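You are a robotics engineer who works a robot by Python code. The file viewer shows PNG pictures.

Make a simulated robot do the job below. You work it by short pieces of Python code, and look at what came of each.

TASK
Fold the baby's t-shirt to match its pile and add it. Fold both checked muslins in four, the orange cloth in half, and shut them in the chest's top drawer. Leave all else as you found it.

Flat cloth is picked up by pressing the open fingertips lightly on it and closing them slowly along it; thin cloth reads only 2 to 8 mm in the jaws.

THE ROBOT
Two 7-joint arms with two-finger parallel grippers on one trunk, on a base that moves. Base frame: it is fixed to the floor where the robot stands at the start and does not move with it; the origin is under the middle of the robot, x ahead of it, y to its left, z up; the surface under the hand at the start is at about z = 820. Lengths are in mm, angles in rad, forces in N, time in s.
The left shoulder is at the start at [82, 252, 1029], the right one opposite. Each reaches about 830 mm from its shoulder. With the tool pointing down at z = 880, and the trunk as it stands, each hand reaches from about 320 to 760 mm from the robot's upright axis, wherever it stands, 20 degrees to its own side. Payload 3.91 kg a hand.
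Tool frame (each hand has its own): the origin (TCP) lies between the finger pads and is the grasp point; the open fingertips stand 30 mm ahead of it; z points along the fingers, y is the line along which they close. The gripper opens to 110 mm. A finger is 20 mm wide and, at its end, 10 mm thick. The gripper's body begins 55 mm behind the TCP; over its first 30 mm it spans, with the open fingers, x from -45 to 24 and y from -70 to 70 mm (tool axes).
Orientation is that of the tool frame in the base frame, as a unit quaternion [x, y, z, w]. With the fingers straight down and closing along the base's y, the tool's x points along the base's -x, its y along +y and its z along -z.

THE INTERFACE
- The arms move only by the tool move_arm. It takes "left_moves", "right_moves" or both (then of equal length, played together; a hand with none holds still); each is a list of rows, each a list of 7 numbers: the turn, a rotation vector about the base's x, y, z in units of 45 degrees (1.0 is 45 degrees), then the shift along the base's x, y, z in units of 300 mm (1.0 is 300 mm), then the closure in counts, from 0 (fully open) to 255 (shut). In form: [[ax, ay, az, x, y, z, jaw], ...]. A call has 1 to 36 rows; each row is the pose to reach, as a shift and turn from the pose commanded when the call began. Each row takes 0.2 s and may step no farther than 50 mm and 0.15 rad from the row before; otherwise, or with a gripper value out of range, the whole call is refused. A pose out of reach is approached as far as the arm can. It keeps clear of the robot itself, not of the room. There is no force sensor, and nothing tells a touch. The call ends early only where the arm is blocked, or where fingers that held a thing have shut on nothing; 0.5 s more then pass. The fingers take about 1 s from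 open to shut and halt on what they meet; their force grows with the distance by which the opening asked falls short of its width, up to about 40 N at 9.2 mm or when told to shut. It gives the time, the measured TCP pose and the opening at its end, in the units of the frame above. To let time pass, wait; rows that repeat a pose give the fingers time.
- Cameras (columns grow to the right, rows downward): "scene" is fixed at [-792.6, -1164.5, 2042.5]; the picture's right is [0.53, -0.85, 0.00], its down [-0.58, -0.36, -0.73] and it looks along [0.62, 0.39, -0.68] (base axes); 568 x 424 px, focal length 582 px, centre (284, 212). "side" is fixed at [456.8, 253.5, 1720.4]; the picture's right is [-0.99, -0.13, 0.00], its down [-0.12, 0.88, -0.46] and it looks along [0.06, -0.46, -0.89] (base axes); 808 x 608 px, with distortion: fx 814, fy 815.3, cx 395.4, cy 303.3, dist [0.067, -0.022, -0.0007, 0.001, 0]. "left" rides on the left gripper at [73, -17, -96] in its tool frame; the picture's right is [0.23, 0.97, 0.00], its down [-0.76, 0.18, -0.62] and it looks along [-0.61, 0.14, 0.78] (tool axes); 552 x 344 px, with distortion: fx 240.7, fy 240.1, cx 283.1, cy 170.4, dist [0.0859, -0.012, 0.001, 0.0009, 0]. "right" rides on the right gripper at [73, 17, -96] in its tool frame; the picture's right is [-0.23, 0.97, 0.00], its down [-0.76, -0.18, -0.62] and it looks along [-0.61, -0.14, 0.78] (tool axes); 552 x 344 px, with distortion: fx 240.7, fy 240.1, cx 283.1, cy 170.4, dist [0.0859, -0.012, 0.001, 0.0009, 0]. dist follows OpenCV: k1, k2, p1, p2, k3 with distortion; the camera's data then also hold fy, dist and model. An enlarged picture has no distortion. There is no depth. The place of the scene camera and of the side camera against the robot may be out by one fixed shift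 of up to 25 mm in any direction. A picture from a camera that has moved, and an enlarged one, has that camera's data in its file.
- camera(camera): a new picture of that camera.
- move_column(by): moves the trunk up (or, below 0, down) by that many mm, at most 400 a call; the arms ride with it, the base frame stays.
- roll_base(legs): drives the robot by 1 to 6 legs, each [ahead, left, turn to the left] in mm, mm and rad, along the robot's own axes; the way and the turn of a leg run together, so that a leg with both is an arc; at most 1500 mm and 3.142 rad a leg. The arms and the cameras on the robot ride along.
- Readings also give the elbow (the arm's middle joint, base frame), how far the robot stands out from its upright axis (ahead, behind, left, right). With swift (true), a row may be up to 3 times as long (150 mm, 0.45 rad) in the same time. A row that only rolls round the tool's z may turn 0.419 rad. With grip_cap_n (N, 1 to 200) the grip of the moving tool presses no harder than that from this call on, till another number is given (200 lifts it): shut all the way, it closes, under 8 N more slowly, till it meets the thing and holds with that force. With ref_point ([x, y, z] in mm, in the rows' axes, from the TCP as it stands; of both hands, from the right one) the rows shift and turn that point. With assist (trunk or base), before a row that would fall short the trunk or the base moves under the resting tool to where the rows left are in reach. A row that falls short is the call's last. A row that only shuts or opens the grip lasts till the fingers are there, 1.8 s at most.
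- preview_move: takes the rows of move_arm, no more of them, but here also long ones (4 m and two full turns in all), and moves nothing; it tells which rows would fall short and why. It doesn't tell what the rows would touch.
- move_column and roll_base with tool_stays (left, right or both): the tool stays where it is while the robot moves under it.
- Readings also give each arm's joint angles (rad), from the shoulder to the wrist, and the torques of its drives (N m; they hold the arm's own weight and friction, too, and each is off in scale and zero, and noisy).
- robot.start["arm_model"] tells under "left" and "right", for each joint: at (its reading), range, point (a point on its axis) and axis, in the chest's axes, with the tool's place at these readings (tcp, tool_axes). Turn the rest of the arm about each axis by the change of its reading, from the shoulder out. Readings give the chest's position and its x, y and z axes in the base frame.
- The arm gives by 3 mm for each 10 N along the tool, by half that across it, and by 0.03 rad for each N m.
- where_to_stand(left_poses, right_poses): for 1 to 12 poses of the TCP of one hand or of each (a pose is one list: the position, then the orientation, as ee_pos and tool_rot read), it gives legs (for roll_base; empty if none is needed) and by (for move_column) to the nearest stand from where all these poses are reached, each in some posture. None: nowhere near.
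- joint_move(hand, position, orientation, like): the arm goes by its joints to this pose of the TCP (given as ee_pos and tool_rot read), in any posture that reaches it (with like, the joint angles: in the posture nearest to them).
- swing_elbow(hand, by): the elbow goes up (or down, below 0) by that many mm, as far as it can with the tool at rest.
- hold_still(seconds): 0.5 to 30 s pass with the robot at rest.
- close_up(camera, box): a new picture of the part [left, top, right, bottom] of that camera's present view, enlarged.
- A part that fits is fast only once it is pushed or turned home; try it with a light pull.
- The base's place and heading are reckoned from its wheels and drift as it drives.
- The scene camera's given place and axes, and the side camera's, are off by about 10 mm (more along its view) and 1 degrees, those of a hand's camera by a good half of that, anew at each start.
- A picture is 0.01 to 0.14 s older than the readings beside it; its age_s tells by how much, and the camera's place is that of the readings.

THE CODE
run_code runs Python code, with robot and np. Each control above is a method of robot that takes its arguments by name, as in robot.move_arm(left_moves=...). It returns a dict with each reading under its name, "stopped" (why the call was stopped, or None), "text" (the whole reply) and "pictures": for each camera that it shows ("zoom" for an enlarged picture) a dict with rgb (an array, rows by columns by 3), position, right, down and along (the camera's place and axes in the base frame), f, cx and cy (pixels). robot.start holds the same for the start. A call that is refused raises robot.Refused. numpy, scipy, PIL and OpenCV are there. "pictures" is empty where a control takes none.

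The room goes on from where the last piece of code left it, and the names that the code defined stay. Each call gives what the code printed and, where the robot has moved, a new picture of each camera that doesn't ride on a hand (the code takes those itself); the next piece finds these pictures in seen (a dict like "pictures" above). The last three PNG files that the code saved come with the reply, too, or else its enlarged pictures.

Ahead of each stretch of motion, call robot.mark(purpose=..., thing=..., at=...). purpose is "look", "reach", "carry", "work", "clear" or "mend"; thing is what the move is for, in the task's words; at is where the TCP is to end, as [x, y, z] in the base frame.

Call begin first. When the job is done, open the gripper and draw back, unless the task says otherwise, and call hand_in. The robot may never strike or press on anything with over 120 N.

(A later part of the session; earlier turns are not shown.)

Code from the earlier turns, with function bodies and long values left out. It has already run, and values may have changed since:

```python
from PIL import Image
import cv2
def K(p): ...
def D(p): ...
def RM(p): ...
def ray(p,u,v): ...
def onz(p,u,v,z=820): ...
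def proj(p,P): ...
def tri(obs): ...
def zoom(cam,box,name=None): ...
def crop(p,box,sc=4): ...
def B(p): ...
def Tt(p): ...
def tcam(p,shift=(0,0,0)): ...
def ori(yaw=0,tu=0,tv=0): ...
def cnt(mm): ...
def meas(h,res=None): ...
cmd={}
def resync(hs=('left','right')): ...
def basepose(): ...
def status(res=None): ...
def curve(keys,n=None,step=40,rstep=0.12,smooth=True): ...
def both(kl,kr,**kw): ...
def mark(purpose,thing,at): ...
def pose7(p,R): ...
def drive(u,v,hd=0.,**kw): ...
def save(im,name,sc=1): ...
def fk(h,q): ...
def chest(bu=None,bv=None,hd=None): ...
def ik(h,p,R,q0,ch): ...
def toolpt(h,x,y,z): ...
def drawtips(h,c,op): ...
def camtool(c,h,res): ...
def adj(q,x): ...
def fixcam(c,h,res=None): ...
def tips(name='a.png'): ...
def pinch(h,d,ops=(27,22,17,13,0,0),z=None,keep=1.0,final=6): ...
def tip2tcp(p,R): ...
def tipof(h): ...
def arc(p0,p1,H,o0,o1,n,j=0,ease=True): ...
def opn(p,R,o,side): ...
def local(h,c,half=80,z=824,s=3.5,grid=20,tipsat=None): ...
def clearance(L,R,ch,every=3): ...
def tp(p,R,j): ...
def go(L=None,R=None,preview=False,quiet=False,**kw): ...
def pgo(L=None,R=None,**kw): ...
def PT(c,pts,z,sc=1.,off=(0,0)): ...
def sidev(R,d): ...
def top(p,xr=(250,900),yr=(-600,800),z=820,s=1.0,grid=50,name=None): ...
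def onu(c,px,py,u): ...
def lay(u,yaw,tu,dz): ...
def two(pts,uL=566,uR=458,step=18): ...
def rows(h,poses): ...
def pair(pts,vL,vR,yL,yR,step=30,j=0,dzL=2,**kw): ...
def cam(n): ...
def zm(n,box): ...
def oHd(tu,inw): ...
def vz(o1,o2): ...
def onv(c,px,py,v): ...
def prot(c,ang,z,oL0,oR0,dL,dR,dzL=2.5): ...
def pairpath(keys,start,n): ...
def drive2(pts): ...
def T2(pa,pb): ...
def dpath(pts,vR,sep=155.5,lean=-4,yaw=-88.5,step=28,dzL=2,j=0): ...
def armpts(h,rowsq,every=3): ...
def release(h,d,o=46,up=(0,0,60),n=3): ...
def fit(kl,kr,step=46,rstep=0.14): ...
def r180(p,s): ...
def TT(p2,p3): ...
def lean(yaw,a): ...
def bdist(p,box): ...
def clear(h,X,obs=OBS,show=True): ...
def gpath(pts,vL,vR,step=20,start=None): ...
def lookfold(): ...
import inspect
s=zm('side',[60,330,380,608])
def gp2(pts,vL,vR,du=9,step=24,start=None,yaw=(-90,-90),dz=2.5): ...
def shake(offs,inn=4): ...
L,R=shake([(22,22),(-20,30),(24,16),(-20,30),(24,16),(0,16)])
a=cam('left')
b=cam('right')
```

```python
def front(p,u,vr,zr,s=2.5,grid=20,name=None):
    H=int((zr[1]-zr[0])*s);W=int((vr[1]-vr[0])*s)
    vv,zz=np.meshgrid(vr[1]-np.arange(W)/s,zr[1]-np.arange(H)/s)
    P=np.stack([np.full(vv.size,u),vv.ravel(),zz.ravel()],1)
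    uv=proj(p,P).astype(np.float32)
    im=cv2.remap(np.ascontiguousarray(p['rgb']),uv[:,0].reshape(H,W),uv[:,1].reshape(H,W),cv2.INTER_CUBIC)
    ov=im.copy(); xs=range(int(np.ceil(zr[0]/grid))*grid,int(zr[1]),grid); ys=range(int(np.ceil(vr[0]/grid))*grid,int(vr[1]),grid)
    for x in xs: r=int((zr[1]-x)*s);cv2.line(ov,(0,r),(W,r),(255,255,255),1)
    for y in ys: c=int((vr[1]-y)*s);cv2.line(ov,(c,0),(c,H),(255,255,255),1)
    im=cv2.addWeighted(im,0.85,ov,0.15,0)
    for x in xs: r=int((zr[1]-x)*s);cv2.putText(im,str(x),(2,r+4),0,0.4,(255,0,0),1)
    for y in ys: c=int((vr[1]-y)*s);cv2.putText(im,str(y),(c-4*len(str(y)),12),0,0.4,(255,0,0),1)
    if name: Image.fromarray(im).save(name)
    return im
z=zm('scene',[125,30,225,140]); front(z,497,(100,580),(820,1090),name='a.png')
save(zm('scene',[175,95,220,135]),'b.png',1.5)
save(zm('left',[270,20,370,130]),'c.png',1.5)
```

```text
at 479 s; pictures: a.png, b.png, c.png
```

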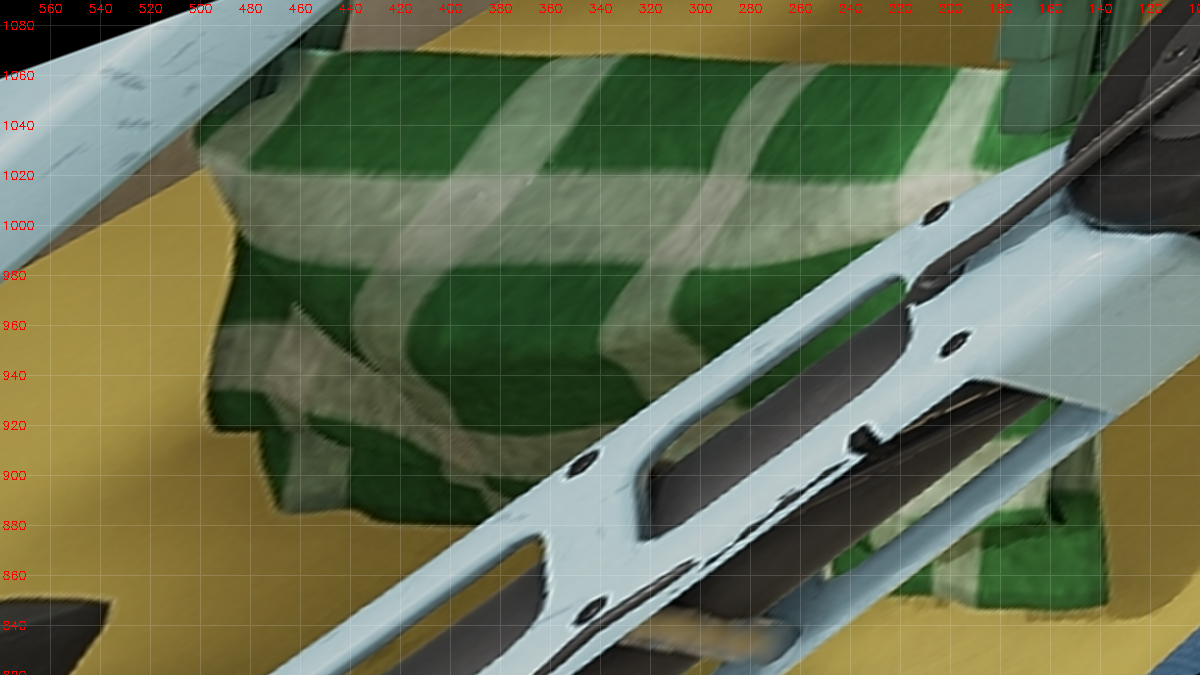

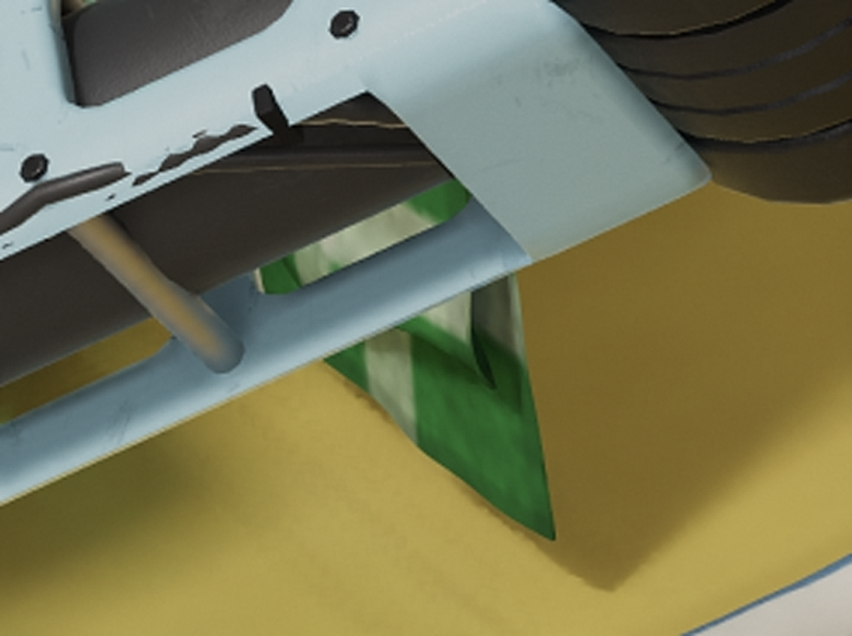

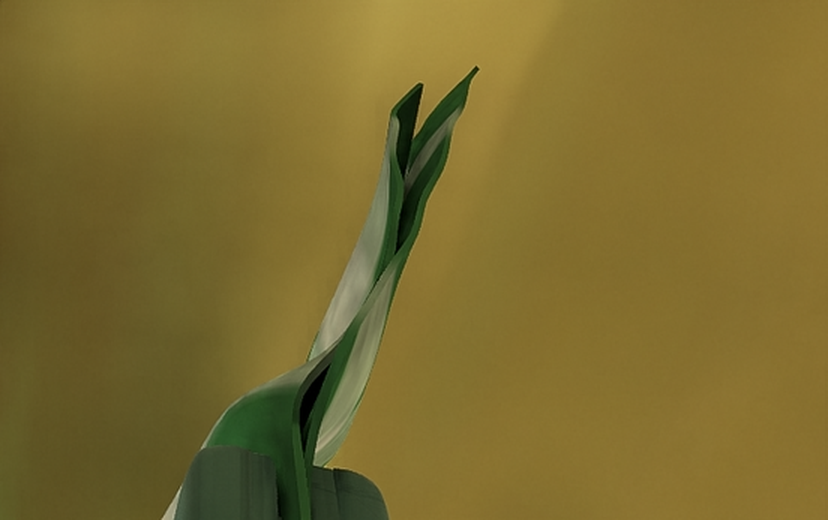

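```python
L,R=shake([(-25,70),(45,-5),(-40,85),(45,-5),(-30,70),(0,20),(0,10)],inn=0)
print(robot.preview_move(left_moves=rows('left',L),right_moves=rows('right',R))['text'])
clear('left',L);clear('right',R)
mark('mend','green checked muslin',[510,510,1088])
go(L,R,swift=True)
robot.hold_still(seconds=1.0)
z=zm('scene',[125,25,225,135]); front(z,497,(100,580),(820,1090),name='a.png')
save(zm('scene',[135,45,215,135]),'b.png',1.5)
a=cam('left');b=cam('right')
save(np.concatenate([a['rgb'],b['rgb']],1),'c.png',1.4)
```

```text
every row is in reach
left []
right []
left pos [ 509.2  509.9 1089.1] err [-0.9 -0.1  0.9] rerr 0.002 z [-0.14 -0.   -0.99] x [-0.  1. -0.] open 2.5 q [ 2.71  0.66 -1.51  1.79  2.23 -1.9  -0.31] elb [ 408.  774. 1178.]
right pos [ 500.9  165.  1086.1] err [-0.3 -0.5  0.4] rerr 0.001 z [-0.14 -0.   -0.99] x [ 0.  1. -0.] open 2.5 q [ 2.7   0.68 -1.5   1.82 -0.91  1.9  -0.31] elb [ 400.  -99. 1175.]
t 481.3 base [ 86. 342.] -0.005 chest z 1042.4 stopped None
at 483 s; pictures: scene, side, a.png, b.png, c.png
```

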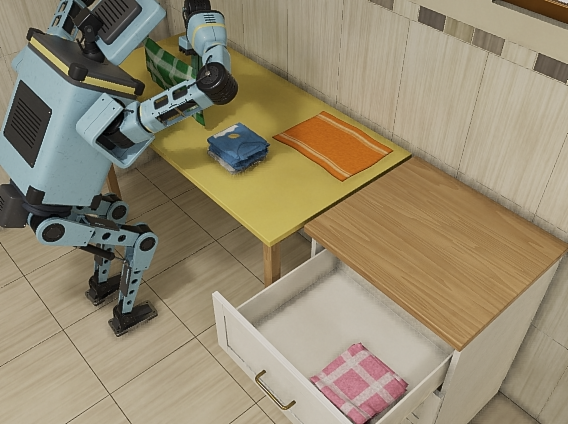

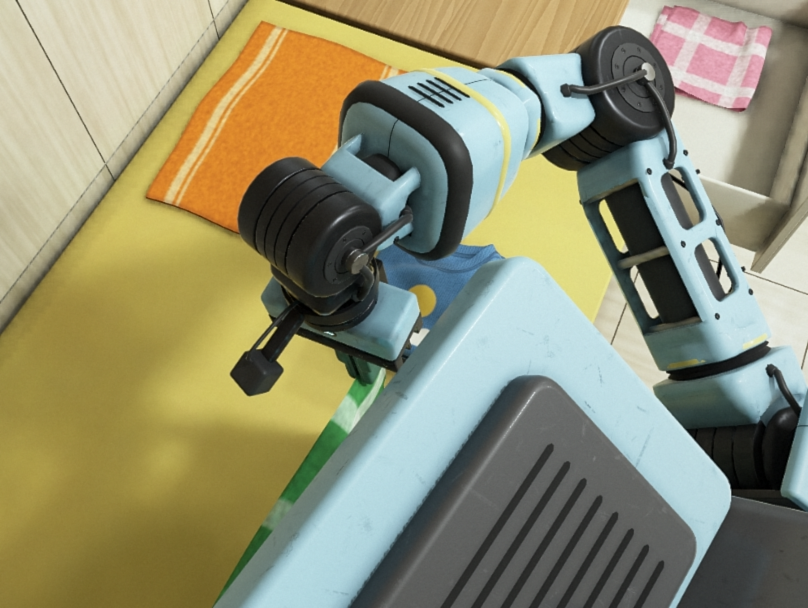

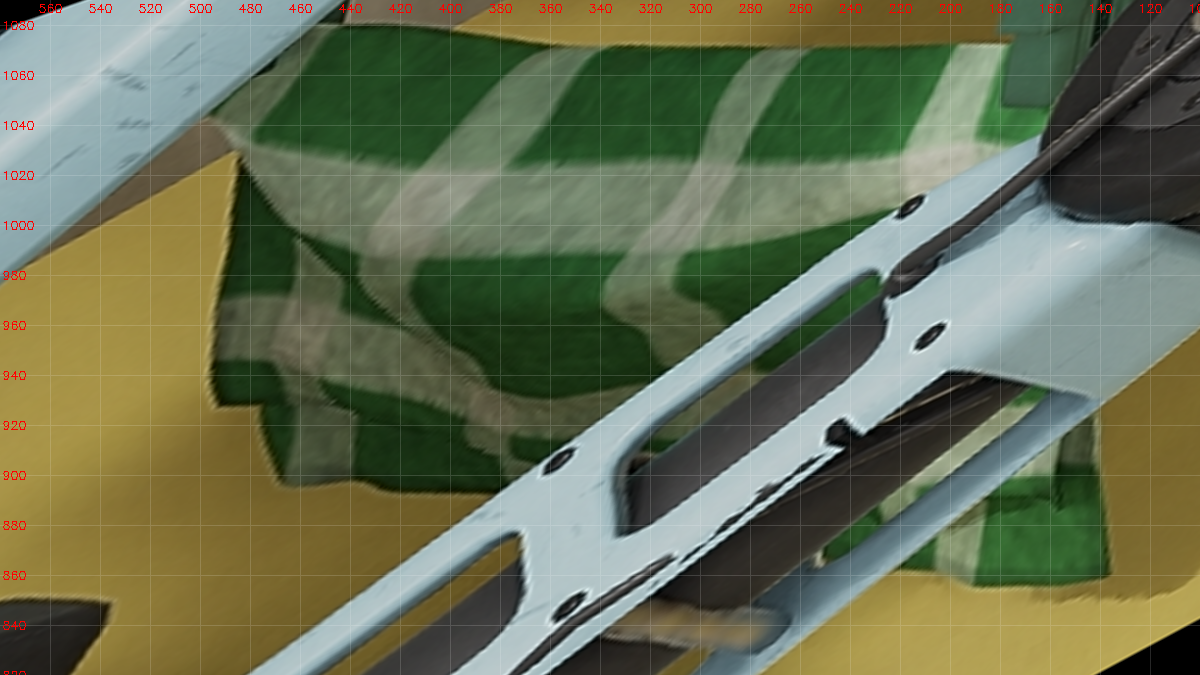

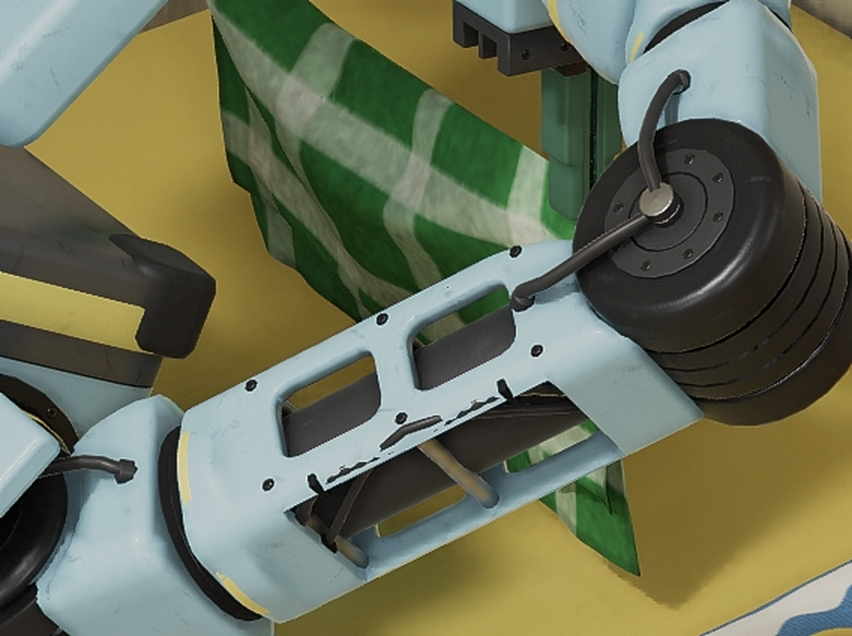

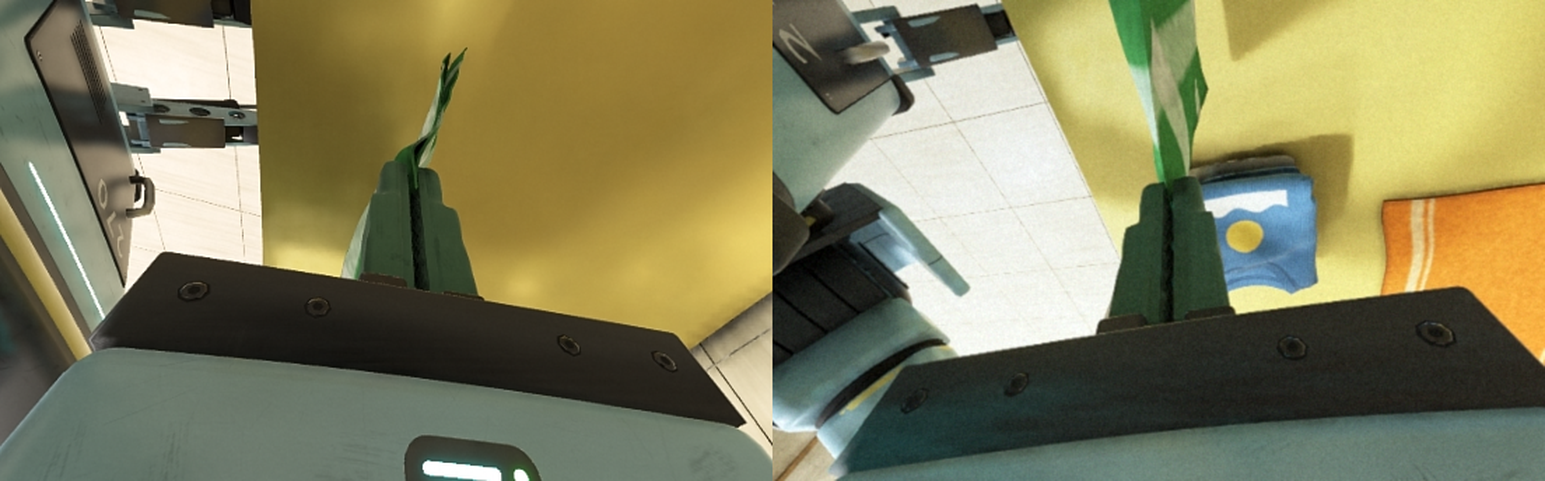

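```python
z=zm('scene',[130,55,224,135])
im=z['rgb']; print(im.shape)
def crop(im,x0,y0,x1,y1,sc,g=0.6):
    c=im[y0:y1,x0:x1].astype(float)/255; c=(c**g*255).astype(np.uint8)
    return cv2.resize(c,None,fx=sc,fy=sc,interpolation=cv2.INTER_CUBIC)
z1=zm('scene',[185,105,213,130]); z2=zm('scene',[146,60,184,95])
A=crop(z1['rgb'],0,0,9999,9999,1.4); Bb=crop(z2['rgb'],0,0,9999,9999,1.4); h=min(A.shape[0],Bb.shape[0])
save(np.concatenate([Bb[:h],A[:h]],1),'a.png')
z3=zm('left',[290,22,360,112]); save(crop(z3['rgb'],0,0,9999,9999,2.4,0.45),'b.png')
z4=zm('right',[230,0,340,135]); save(crop(z4['rgb'],0,0,9999,9999,2.4,0.8),'c.png')
```

```text
(424, 568, 3)
at 483 s; pictures: a.png, b.png, c.png
```

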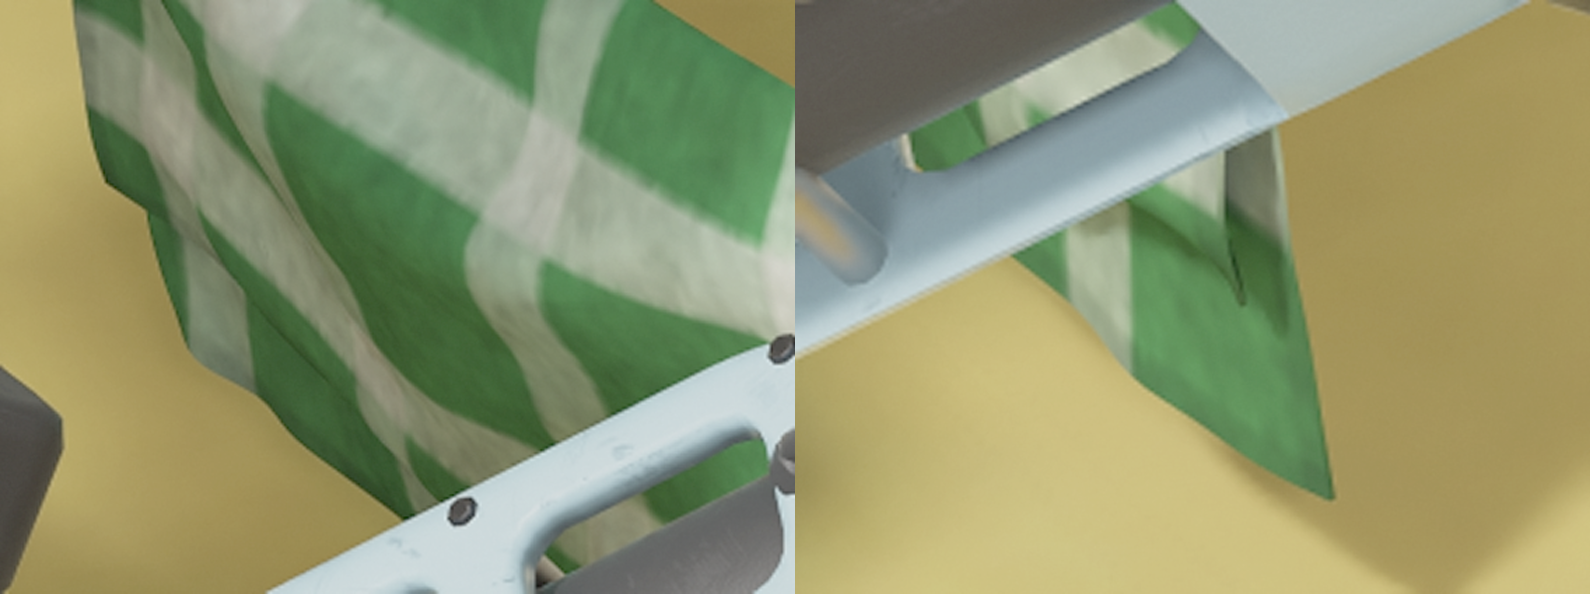

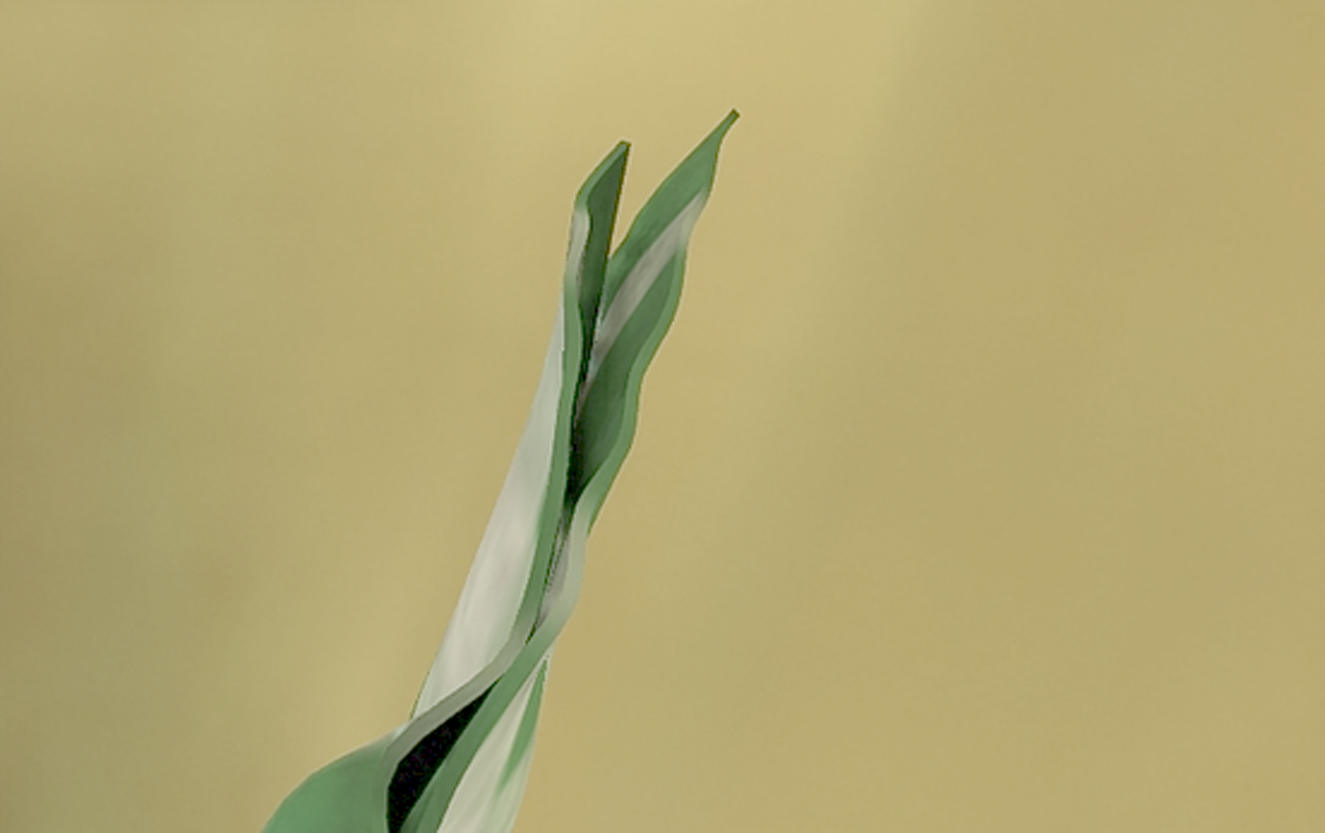

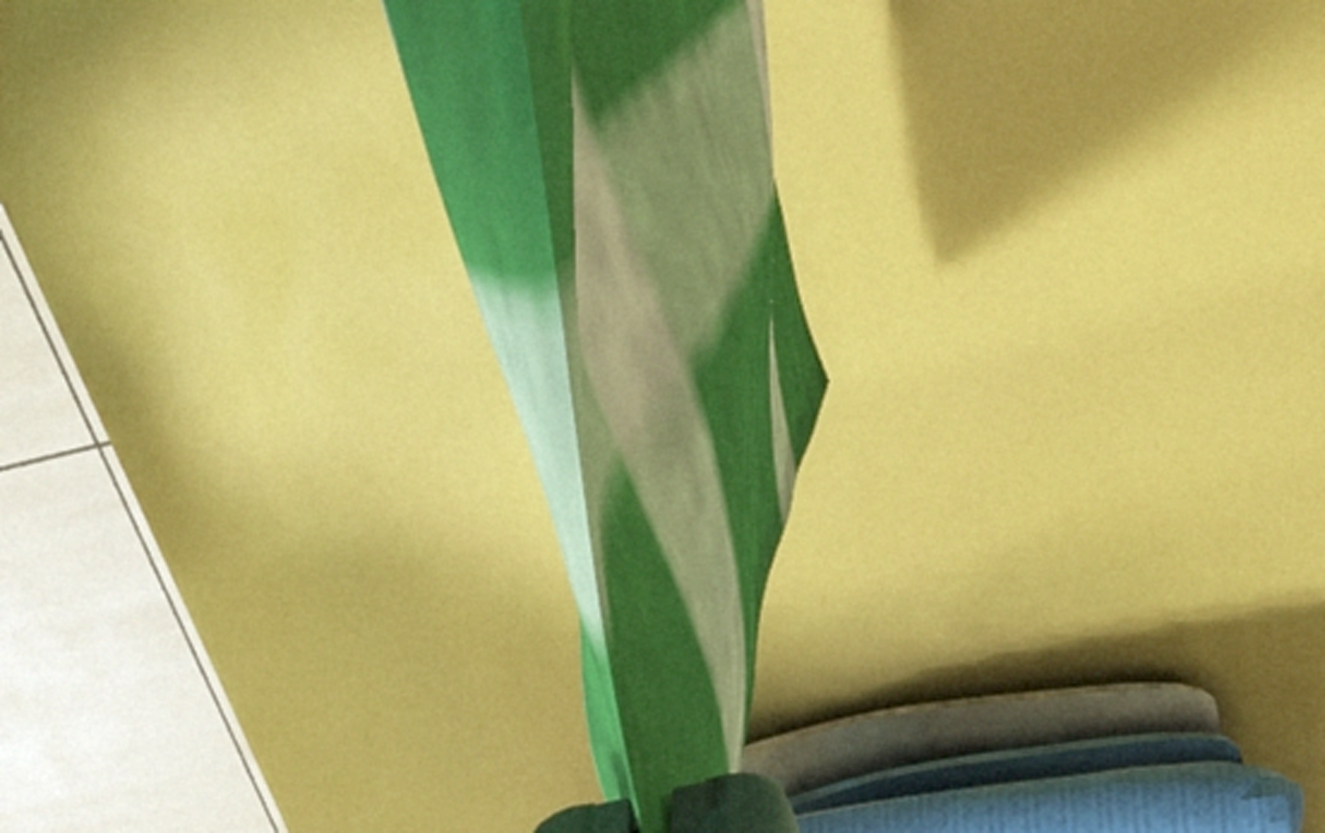

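```python
pts=[(630,1052,3),(745,1042,13),(762,1016,15),(735,991,15),(690,968,12),(640,936,7),(592,890,1),(550,845,-4),(535,829,-6)]
L,R=gp2(pts,512.5,162.5,step=24)
print(len(L)); 
if go(L,R,preview=True):
    clear('left',L); clear('right',R)
    mark('mend','green checked muslin',[547,512,861])
    go(L,R)
    a=cam('left');b=cam('right')
    save(np.concatenate([a['rgb'],b['rgb']],1),'a.png',1.4)
    i1=top(a,xr=(490,790),yr=(360,580),z=824,s=2.6,grid=20); i2=top(b,xr=(490,790),yr=(90,310),z=824,s=2.6,grid=20)
    save(np.concatenate([i1,i2],1),'b.png')
    save(zm('scene',[140,55,270,150]),'c.png',1.8)
```

```text
24
every row is in reach
left []
right []
left pos [545.1 512.4 864.5] err [-2.  -0.1  3.2] rerr 0.006 z [-0.1  0.  -1. ] x [-0.  1.  0.] open 2.8 q [ 2.34  0.73 -1.72  1.97  1.77 -1.53 -0.34] elb [ 434.  792. 1074.]
right pos [537.9 162.6 859. ] err [-0.3  0.1  0.2] rerr 0.006 z [-0.11  0.01 -0.99] x [0.   1.   0.01] open 2.2 q [ 2.31  0.75 -1.7   1.99 -1.38  1.53 -0.35] elb [ 425. -117. 1067.]
t 489.1 base [ 86. 342.] -0.005 chest z 1042.8 stopped None
at 489 s; pictures: scene, side, a.png, b.png, c.png
```

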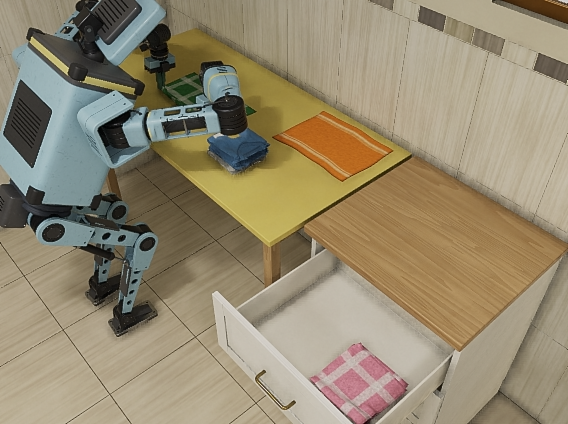

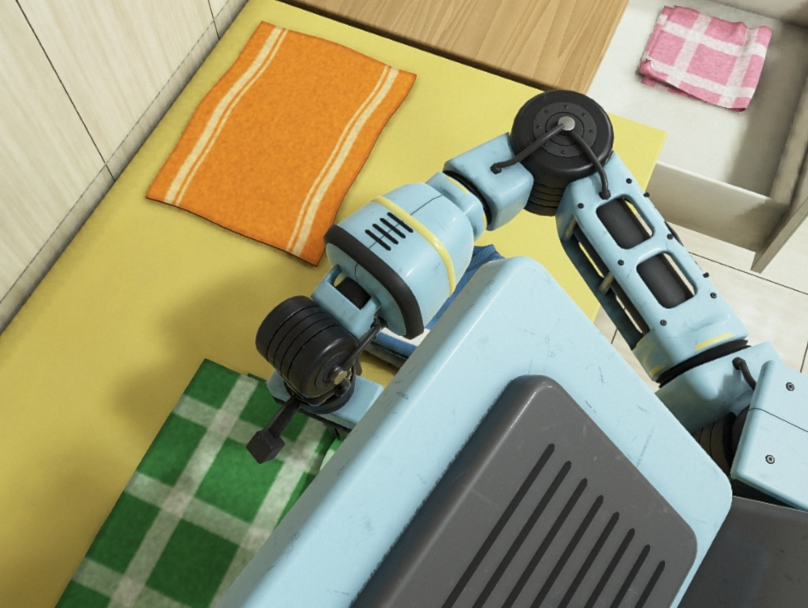

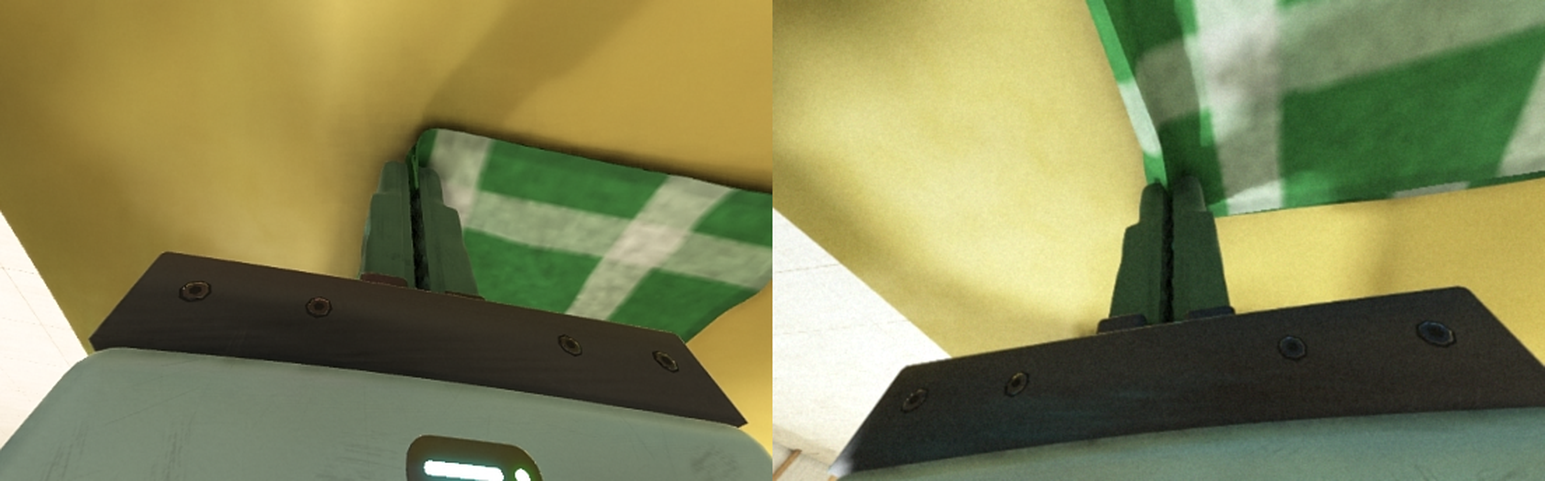

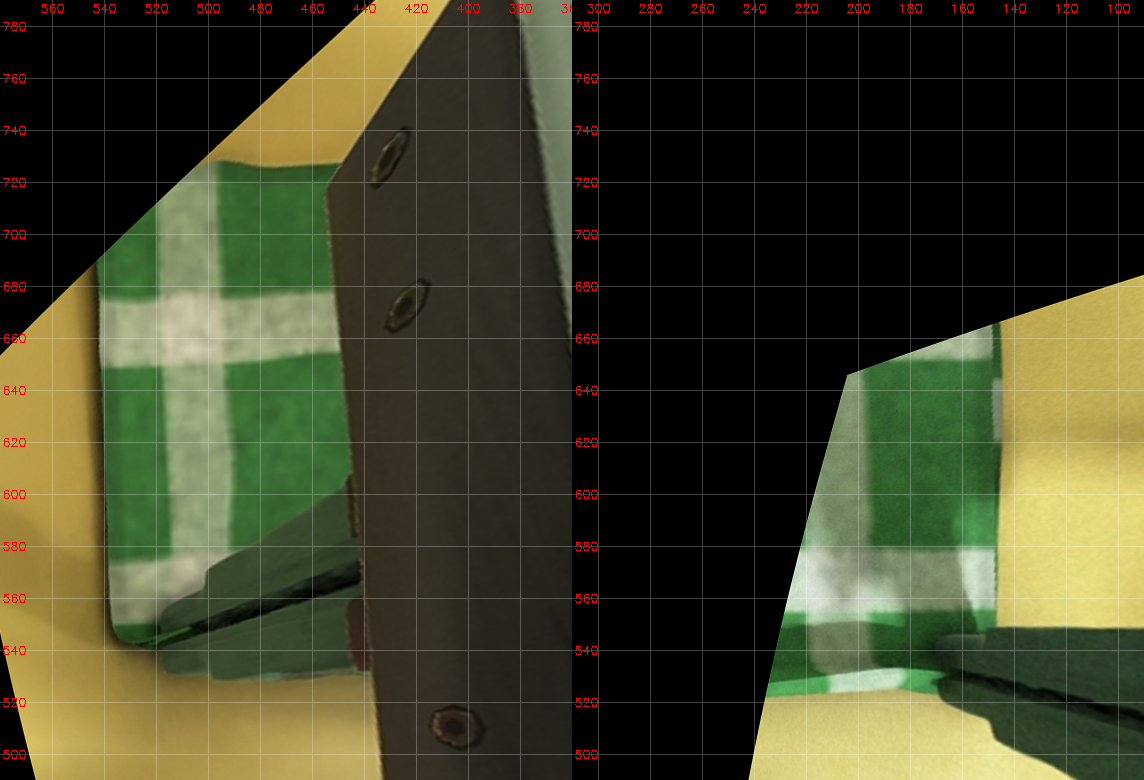

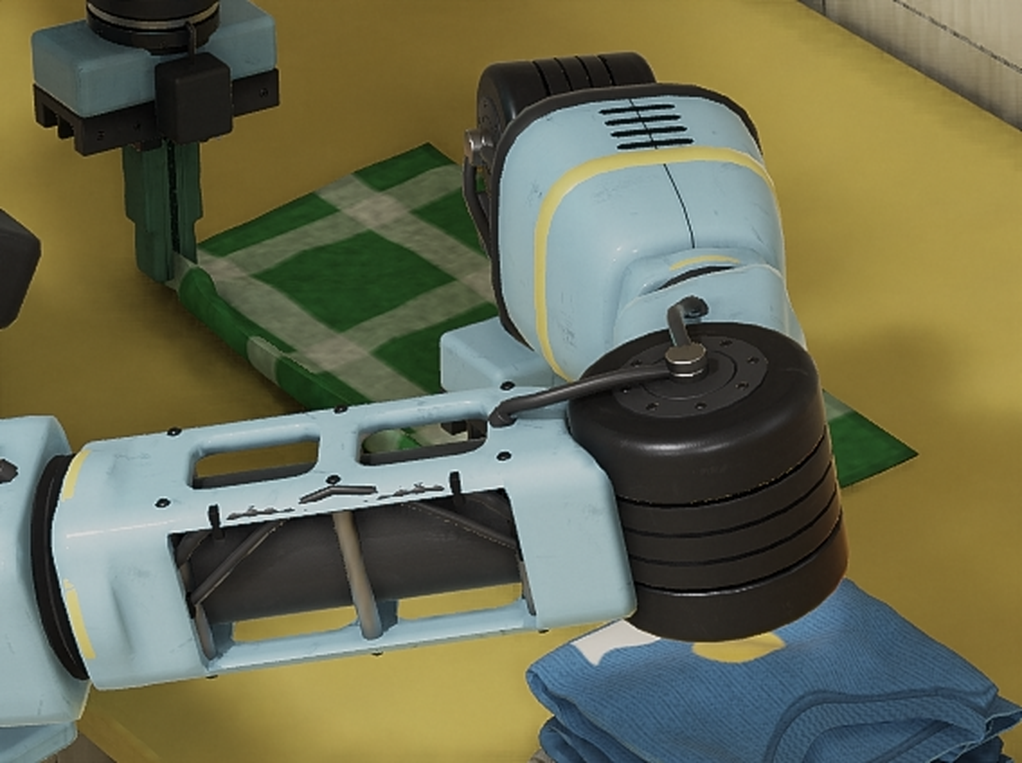

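```python
L=release('left',[1,0,0],o=46,up=(10,0,24),n=2); R=release('right',[1,0,0],o=46,up=(10,0,24),n=2)
# end upright, slightly tilted so that the near finger is the lower one
def lastori(X,o):
    p,Rr,j=X[-1]; t=p+Rr.apply([0,0,30]); X[-1]=tp(t,o,j)
    p,Rr,j=X[-2]; t=p+Rr.apply([0,0,30]); X[-2]=tp(t,ori(-90,-2,0),j)
oL=ori(-90,2,0); oR=ori(-90,2,0); lastori(L,oL); lastori(R,oR)
mark('mend','green checked muslin',L[-1][0])
go(L,R)
a=cam('left');b=cam('right')
save(np.concatenate([a['rgb'],b['rgb']],1),'a.png',1.4)
i1=top(a,xr=(460,700),yr=(420,580),z=826,s=3.3,grid=20); i2=top(b,xr=(460,700),yr=(100,260),z=826,s=3.3,grid=20)
save(np.concatenate([i1,i2],1),'b.png')
save(zm('scene',[140,55,270,150]),'c.png',1.8); print(tipof('left'),tipof('right'))
```

```text
left pos [531.9 513.  887.4] err [-0.2  0.5 -0.3] rerr 0.001 z [ 0.03 -0.   -1.  ] x [ 0.  1. -0.] open 45.5 q [ 2.41  0.78 -1.7   2.11  1.7  -1.51 -0.24] elb [ 422.  804. 1089.]
right pos [522.4 162.5 885.5] err [-0.7 -0.   0.3] rerr 0.004 z [ 0.03 -0.   -1.  ] x [ 0.  1. -0.] open 46.0 q [ 2.39  0.79 -1.69  2.14 -1.44  1.52 -0.24] elb [ 413. -128. 1085.]
t 491.5 base [ 86. 342.] -0.005 chest z 1042.6 stopped None
[533.1150402  512.5        857.69509773] [524.1150402  162.5        855.19509773]
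at 491 s; pictures: scene, side, a.png, b.png, c.png
```

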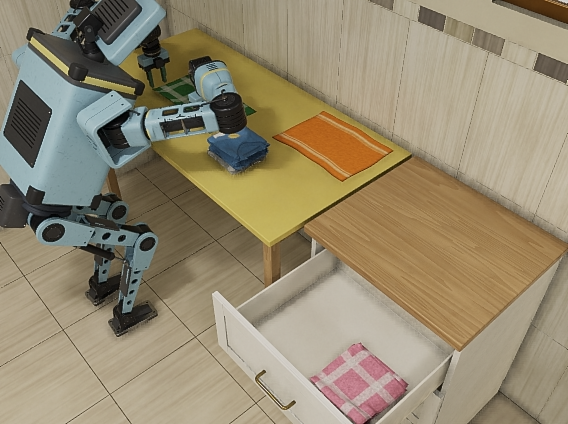

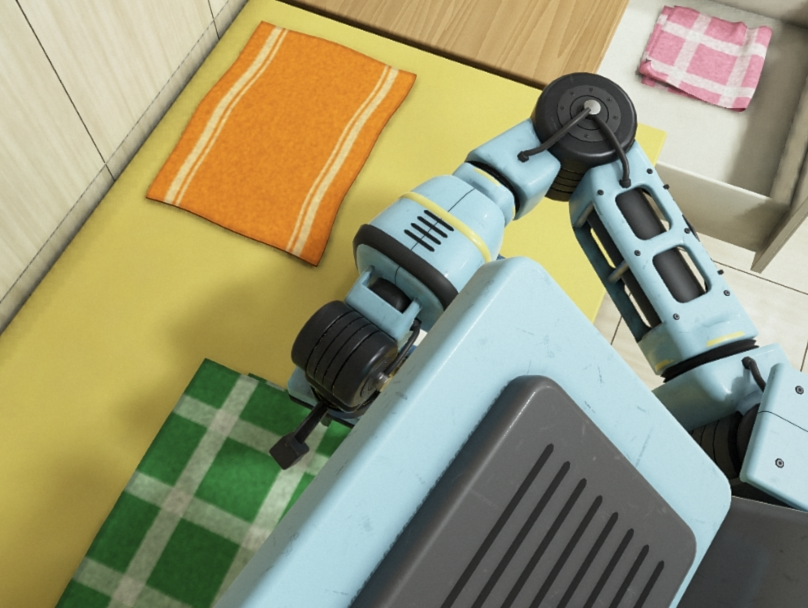

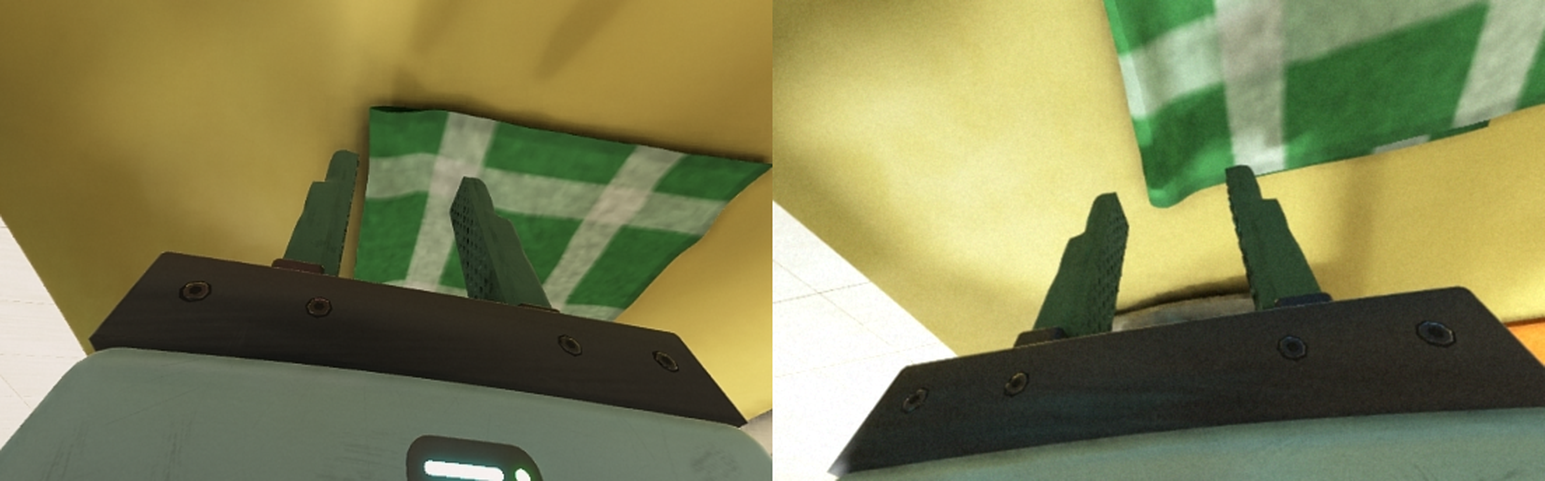

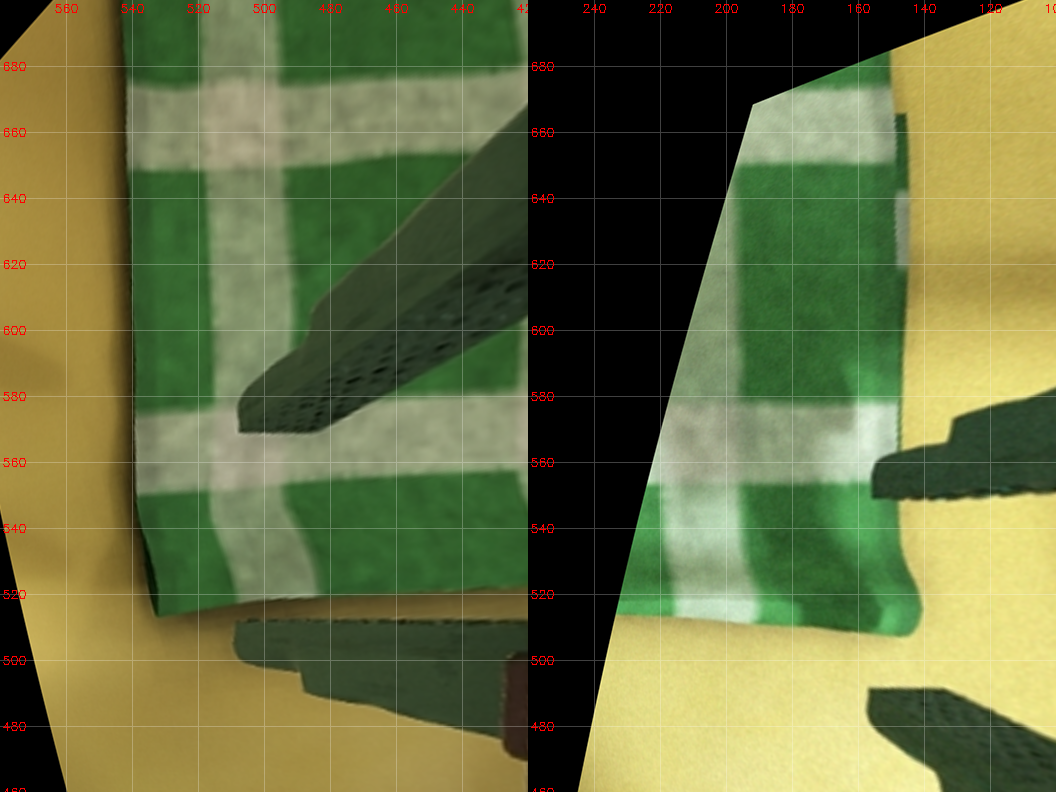

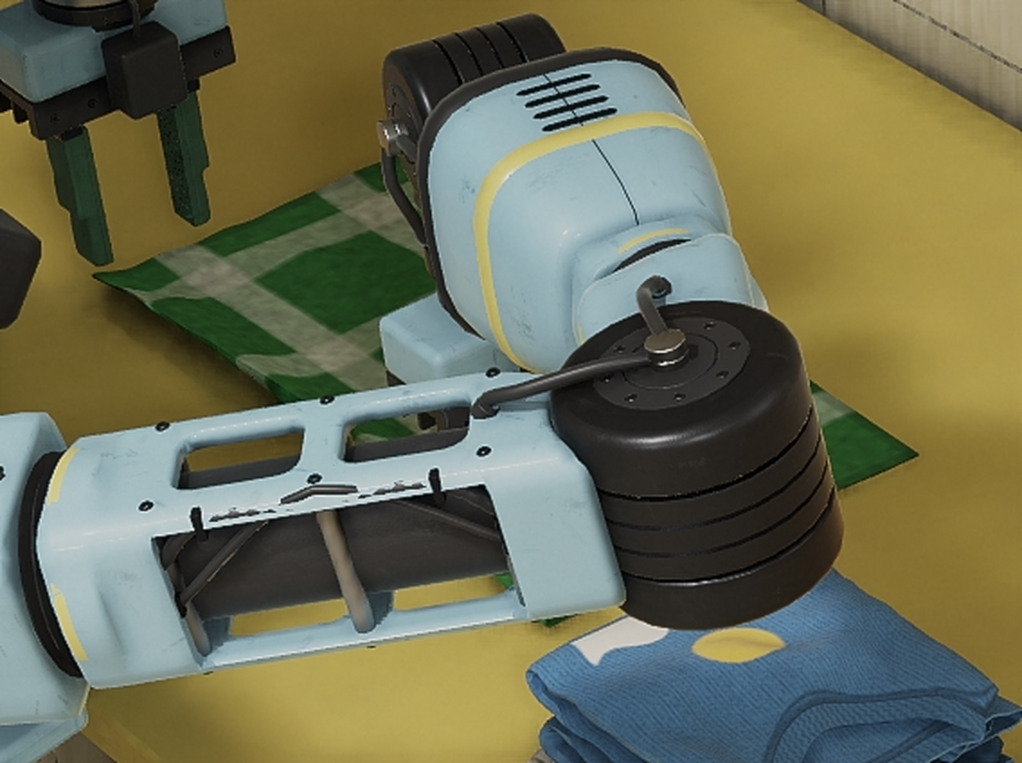

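```python
L=[tp([533.5,515,z],oL,46) for z in(842,830,822.8,822.8)]
R=[tp([523.5,165,z],oR,46) for z in(840,828,820.3,820.3)]
mark('mend','green checked muslin',[553,515,853])
go(L,R)
e=[meas(h)[0][2]-cmd[h][0][2] for h in('left','right')]; print(e)
if all(1.5<x<6.5 for x in e):
    ops=(39,33,27,22,17,13,0,0)
    go(pinch('left',[1,0],ops),pinch('right',[1,0],ops))
a=cam('left');b=cam('right')
save(np.concatenate([a['rgb'],b['rgb']],1),'a.png',1.4)
save(np.concatenate([zm('left',[240,60,350,150])['rgb'],zm('right',[230,70,340,160])['rgb']],1),'b.png',1.4)
```

```text
left pos [532.2 515.3 854.5] err [-0.3  0.3  1.7] rerr 0.005 z [ 0.04  0.   -1.  ] x [0. 1. 0.] open 45.5 q [ 2.36  0.78 -1.76  2.12  1.63 -1.45 -0.24] elb [ 424.  805. 1076.]
right pos [521.9 165.6 852.4] err [-0.6  0.6  2.1] rerr 0.003 z [ 0.04 -0.   -1.  ] x [ 0.  1. -0.] open 46.0 q [ 2.35  0.78 -1.74  2.15 -1.52  1.46 -0.22] elb [ 417. -125. 1072.]
t 492.5 base [ 86. 342.] -0.005 chest z 1041.8 stopped None
[np.float64(1.7182751894271178), np.float64(2.118275189427095)]
left pos [551.7 514.5 855.9] err [-0.8 -0.5  3.1] rerr 0.005 z [ 0.04  0.   -1.  ] x [0. 1. 0.] open 8.2 q [ 2.35  0.76 -1.75  2.05  1.63 -1.46 -0.29] elb [ 429.  799. 1074.]
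right pos [541.  166.7 853.8] err [-1.4  1.7  3.5] rerr 0.007 z [ 0.04 -0.   -1.  ] x [-0.  1. -0.] open 3.0 q [ 2.34  0.76 -1.74  2.08 -1.52  1.46 -0.27] elb [ 423. -119. 1071.]
t 494.7 base [ 86. 342.] -0.005 chest z 1041.8 stopped None
at 495 s; pictures: scene, side, a.png, b.png
```

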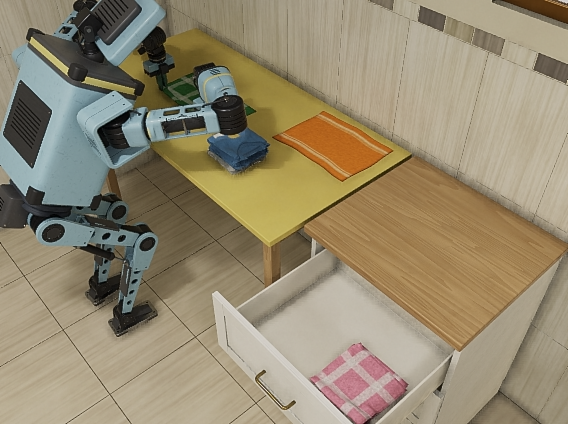

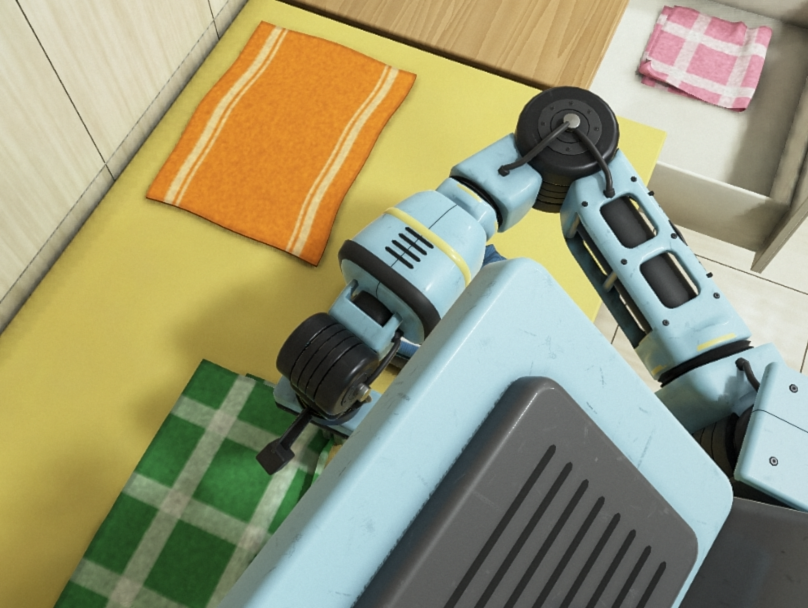

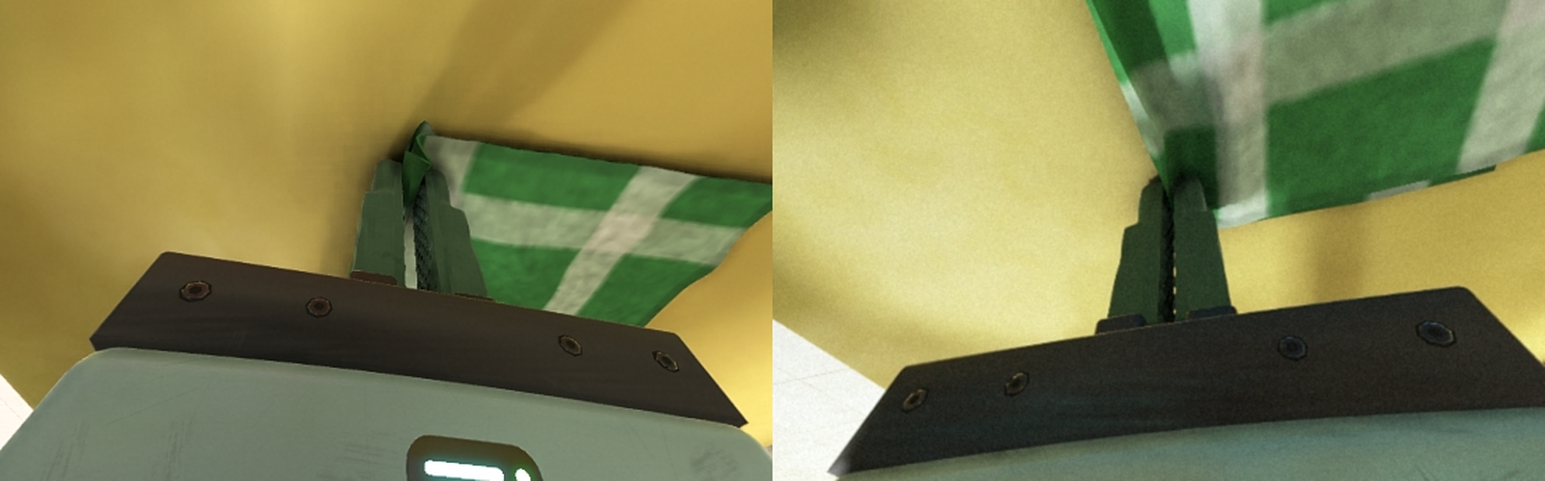

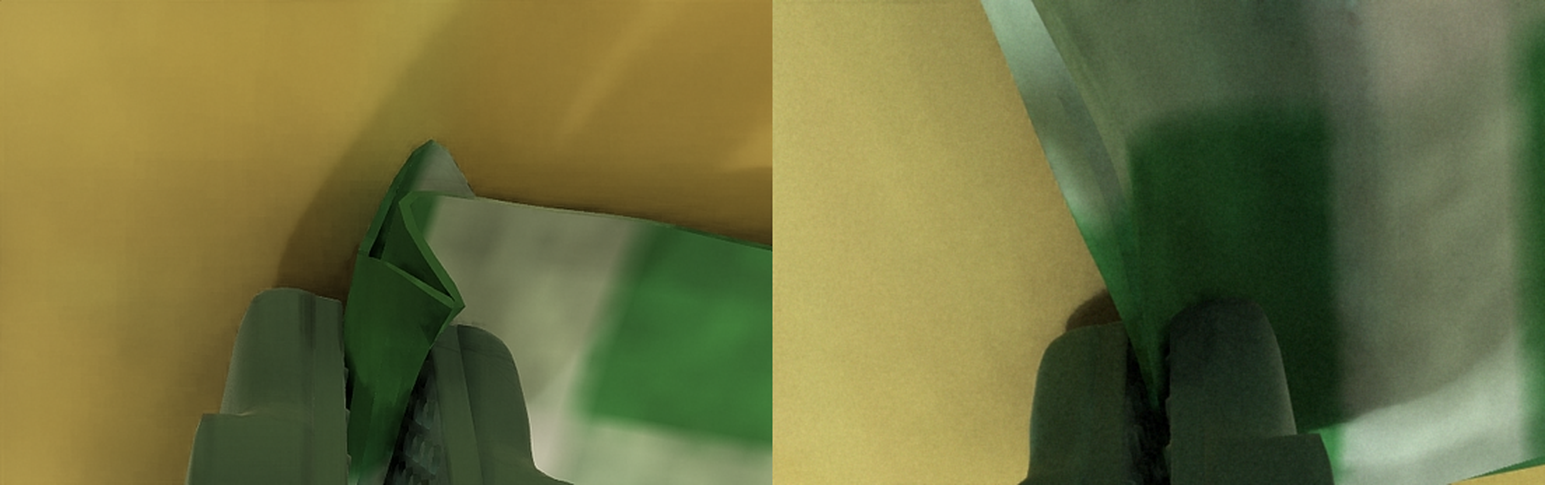

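```python
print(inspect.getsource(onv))
zl=zm('left',[240,60,350,150]); zr=zm('right',[230,70,340,160])
W=zl['rgb'].shape[1]
for n,px in [('apex',(1128,140)),('mid',(1230,108)),('stripe edge',(1333,112)),('apex2',(1100,235)),('silh',(1085,230))]:
    print('R',n,onv(zr,(px[0]/1.4-W,px[1]/1.4),196).round(1))
for n,px in [('crease',(462,305)),('oldfold',(358,255)),('base top',(405,200)),('bottom',(432,142)),('stripe edge',(437,197))]:
    print('L',n,onv(zl,(px[0]/1.4,px[1]/1.4),538).round(1))
z=zm('scene',[140,75,215,125]); save(z,'a.png',2)
s=zm('side',[240,380,380,540]); save(s,'b.png',1.3)
```

```text
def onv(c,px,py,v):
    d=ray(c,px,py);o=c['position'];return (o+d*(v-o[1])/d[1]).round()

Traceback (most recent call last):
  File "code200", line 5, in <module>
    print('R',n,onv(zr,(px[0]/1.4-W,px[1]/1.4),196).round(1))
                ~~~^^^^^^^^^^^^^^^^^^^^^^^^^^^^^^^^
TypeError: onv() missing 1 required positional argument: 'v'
at 495 s; pictures: 856_zoom.png, 857_zoom.png
```

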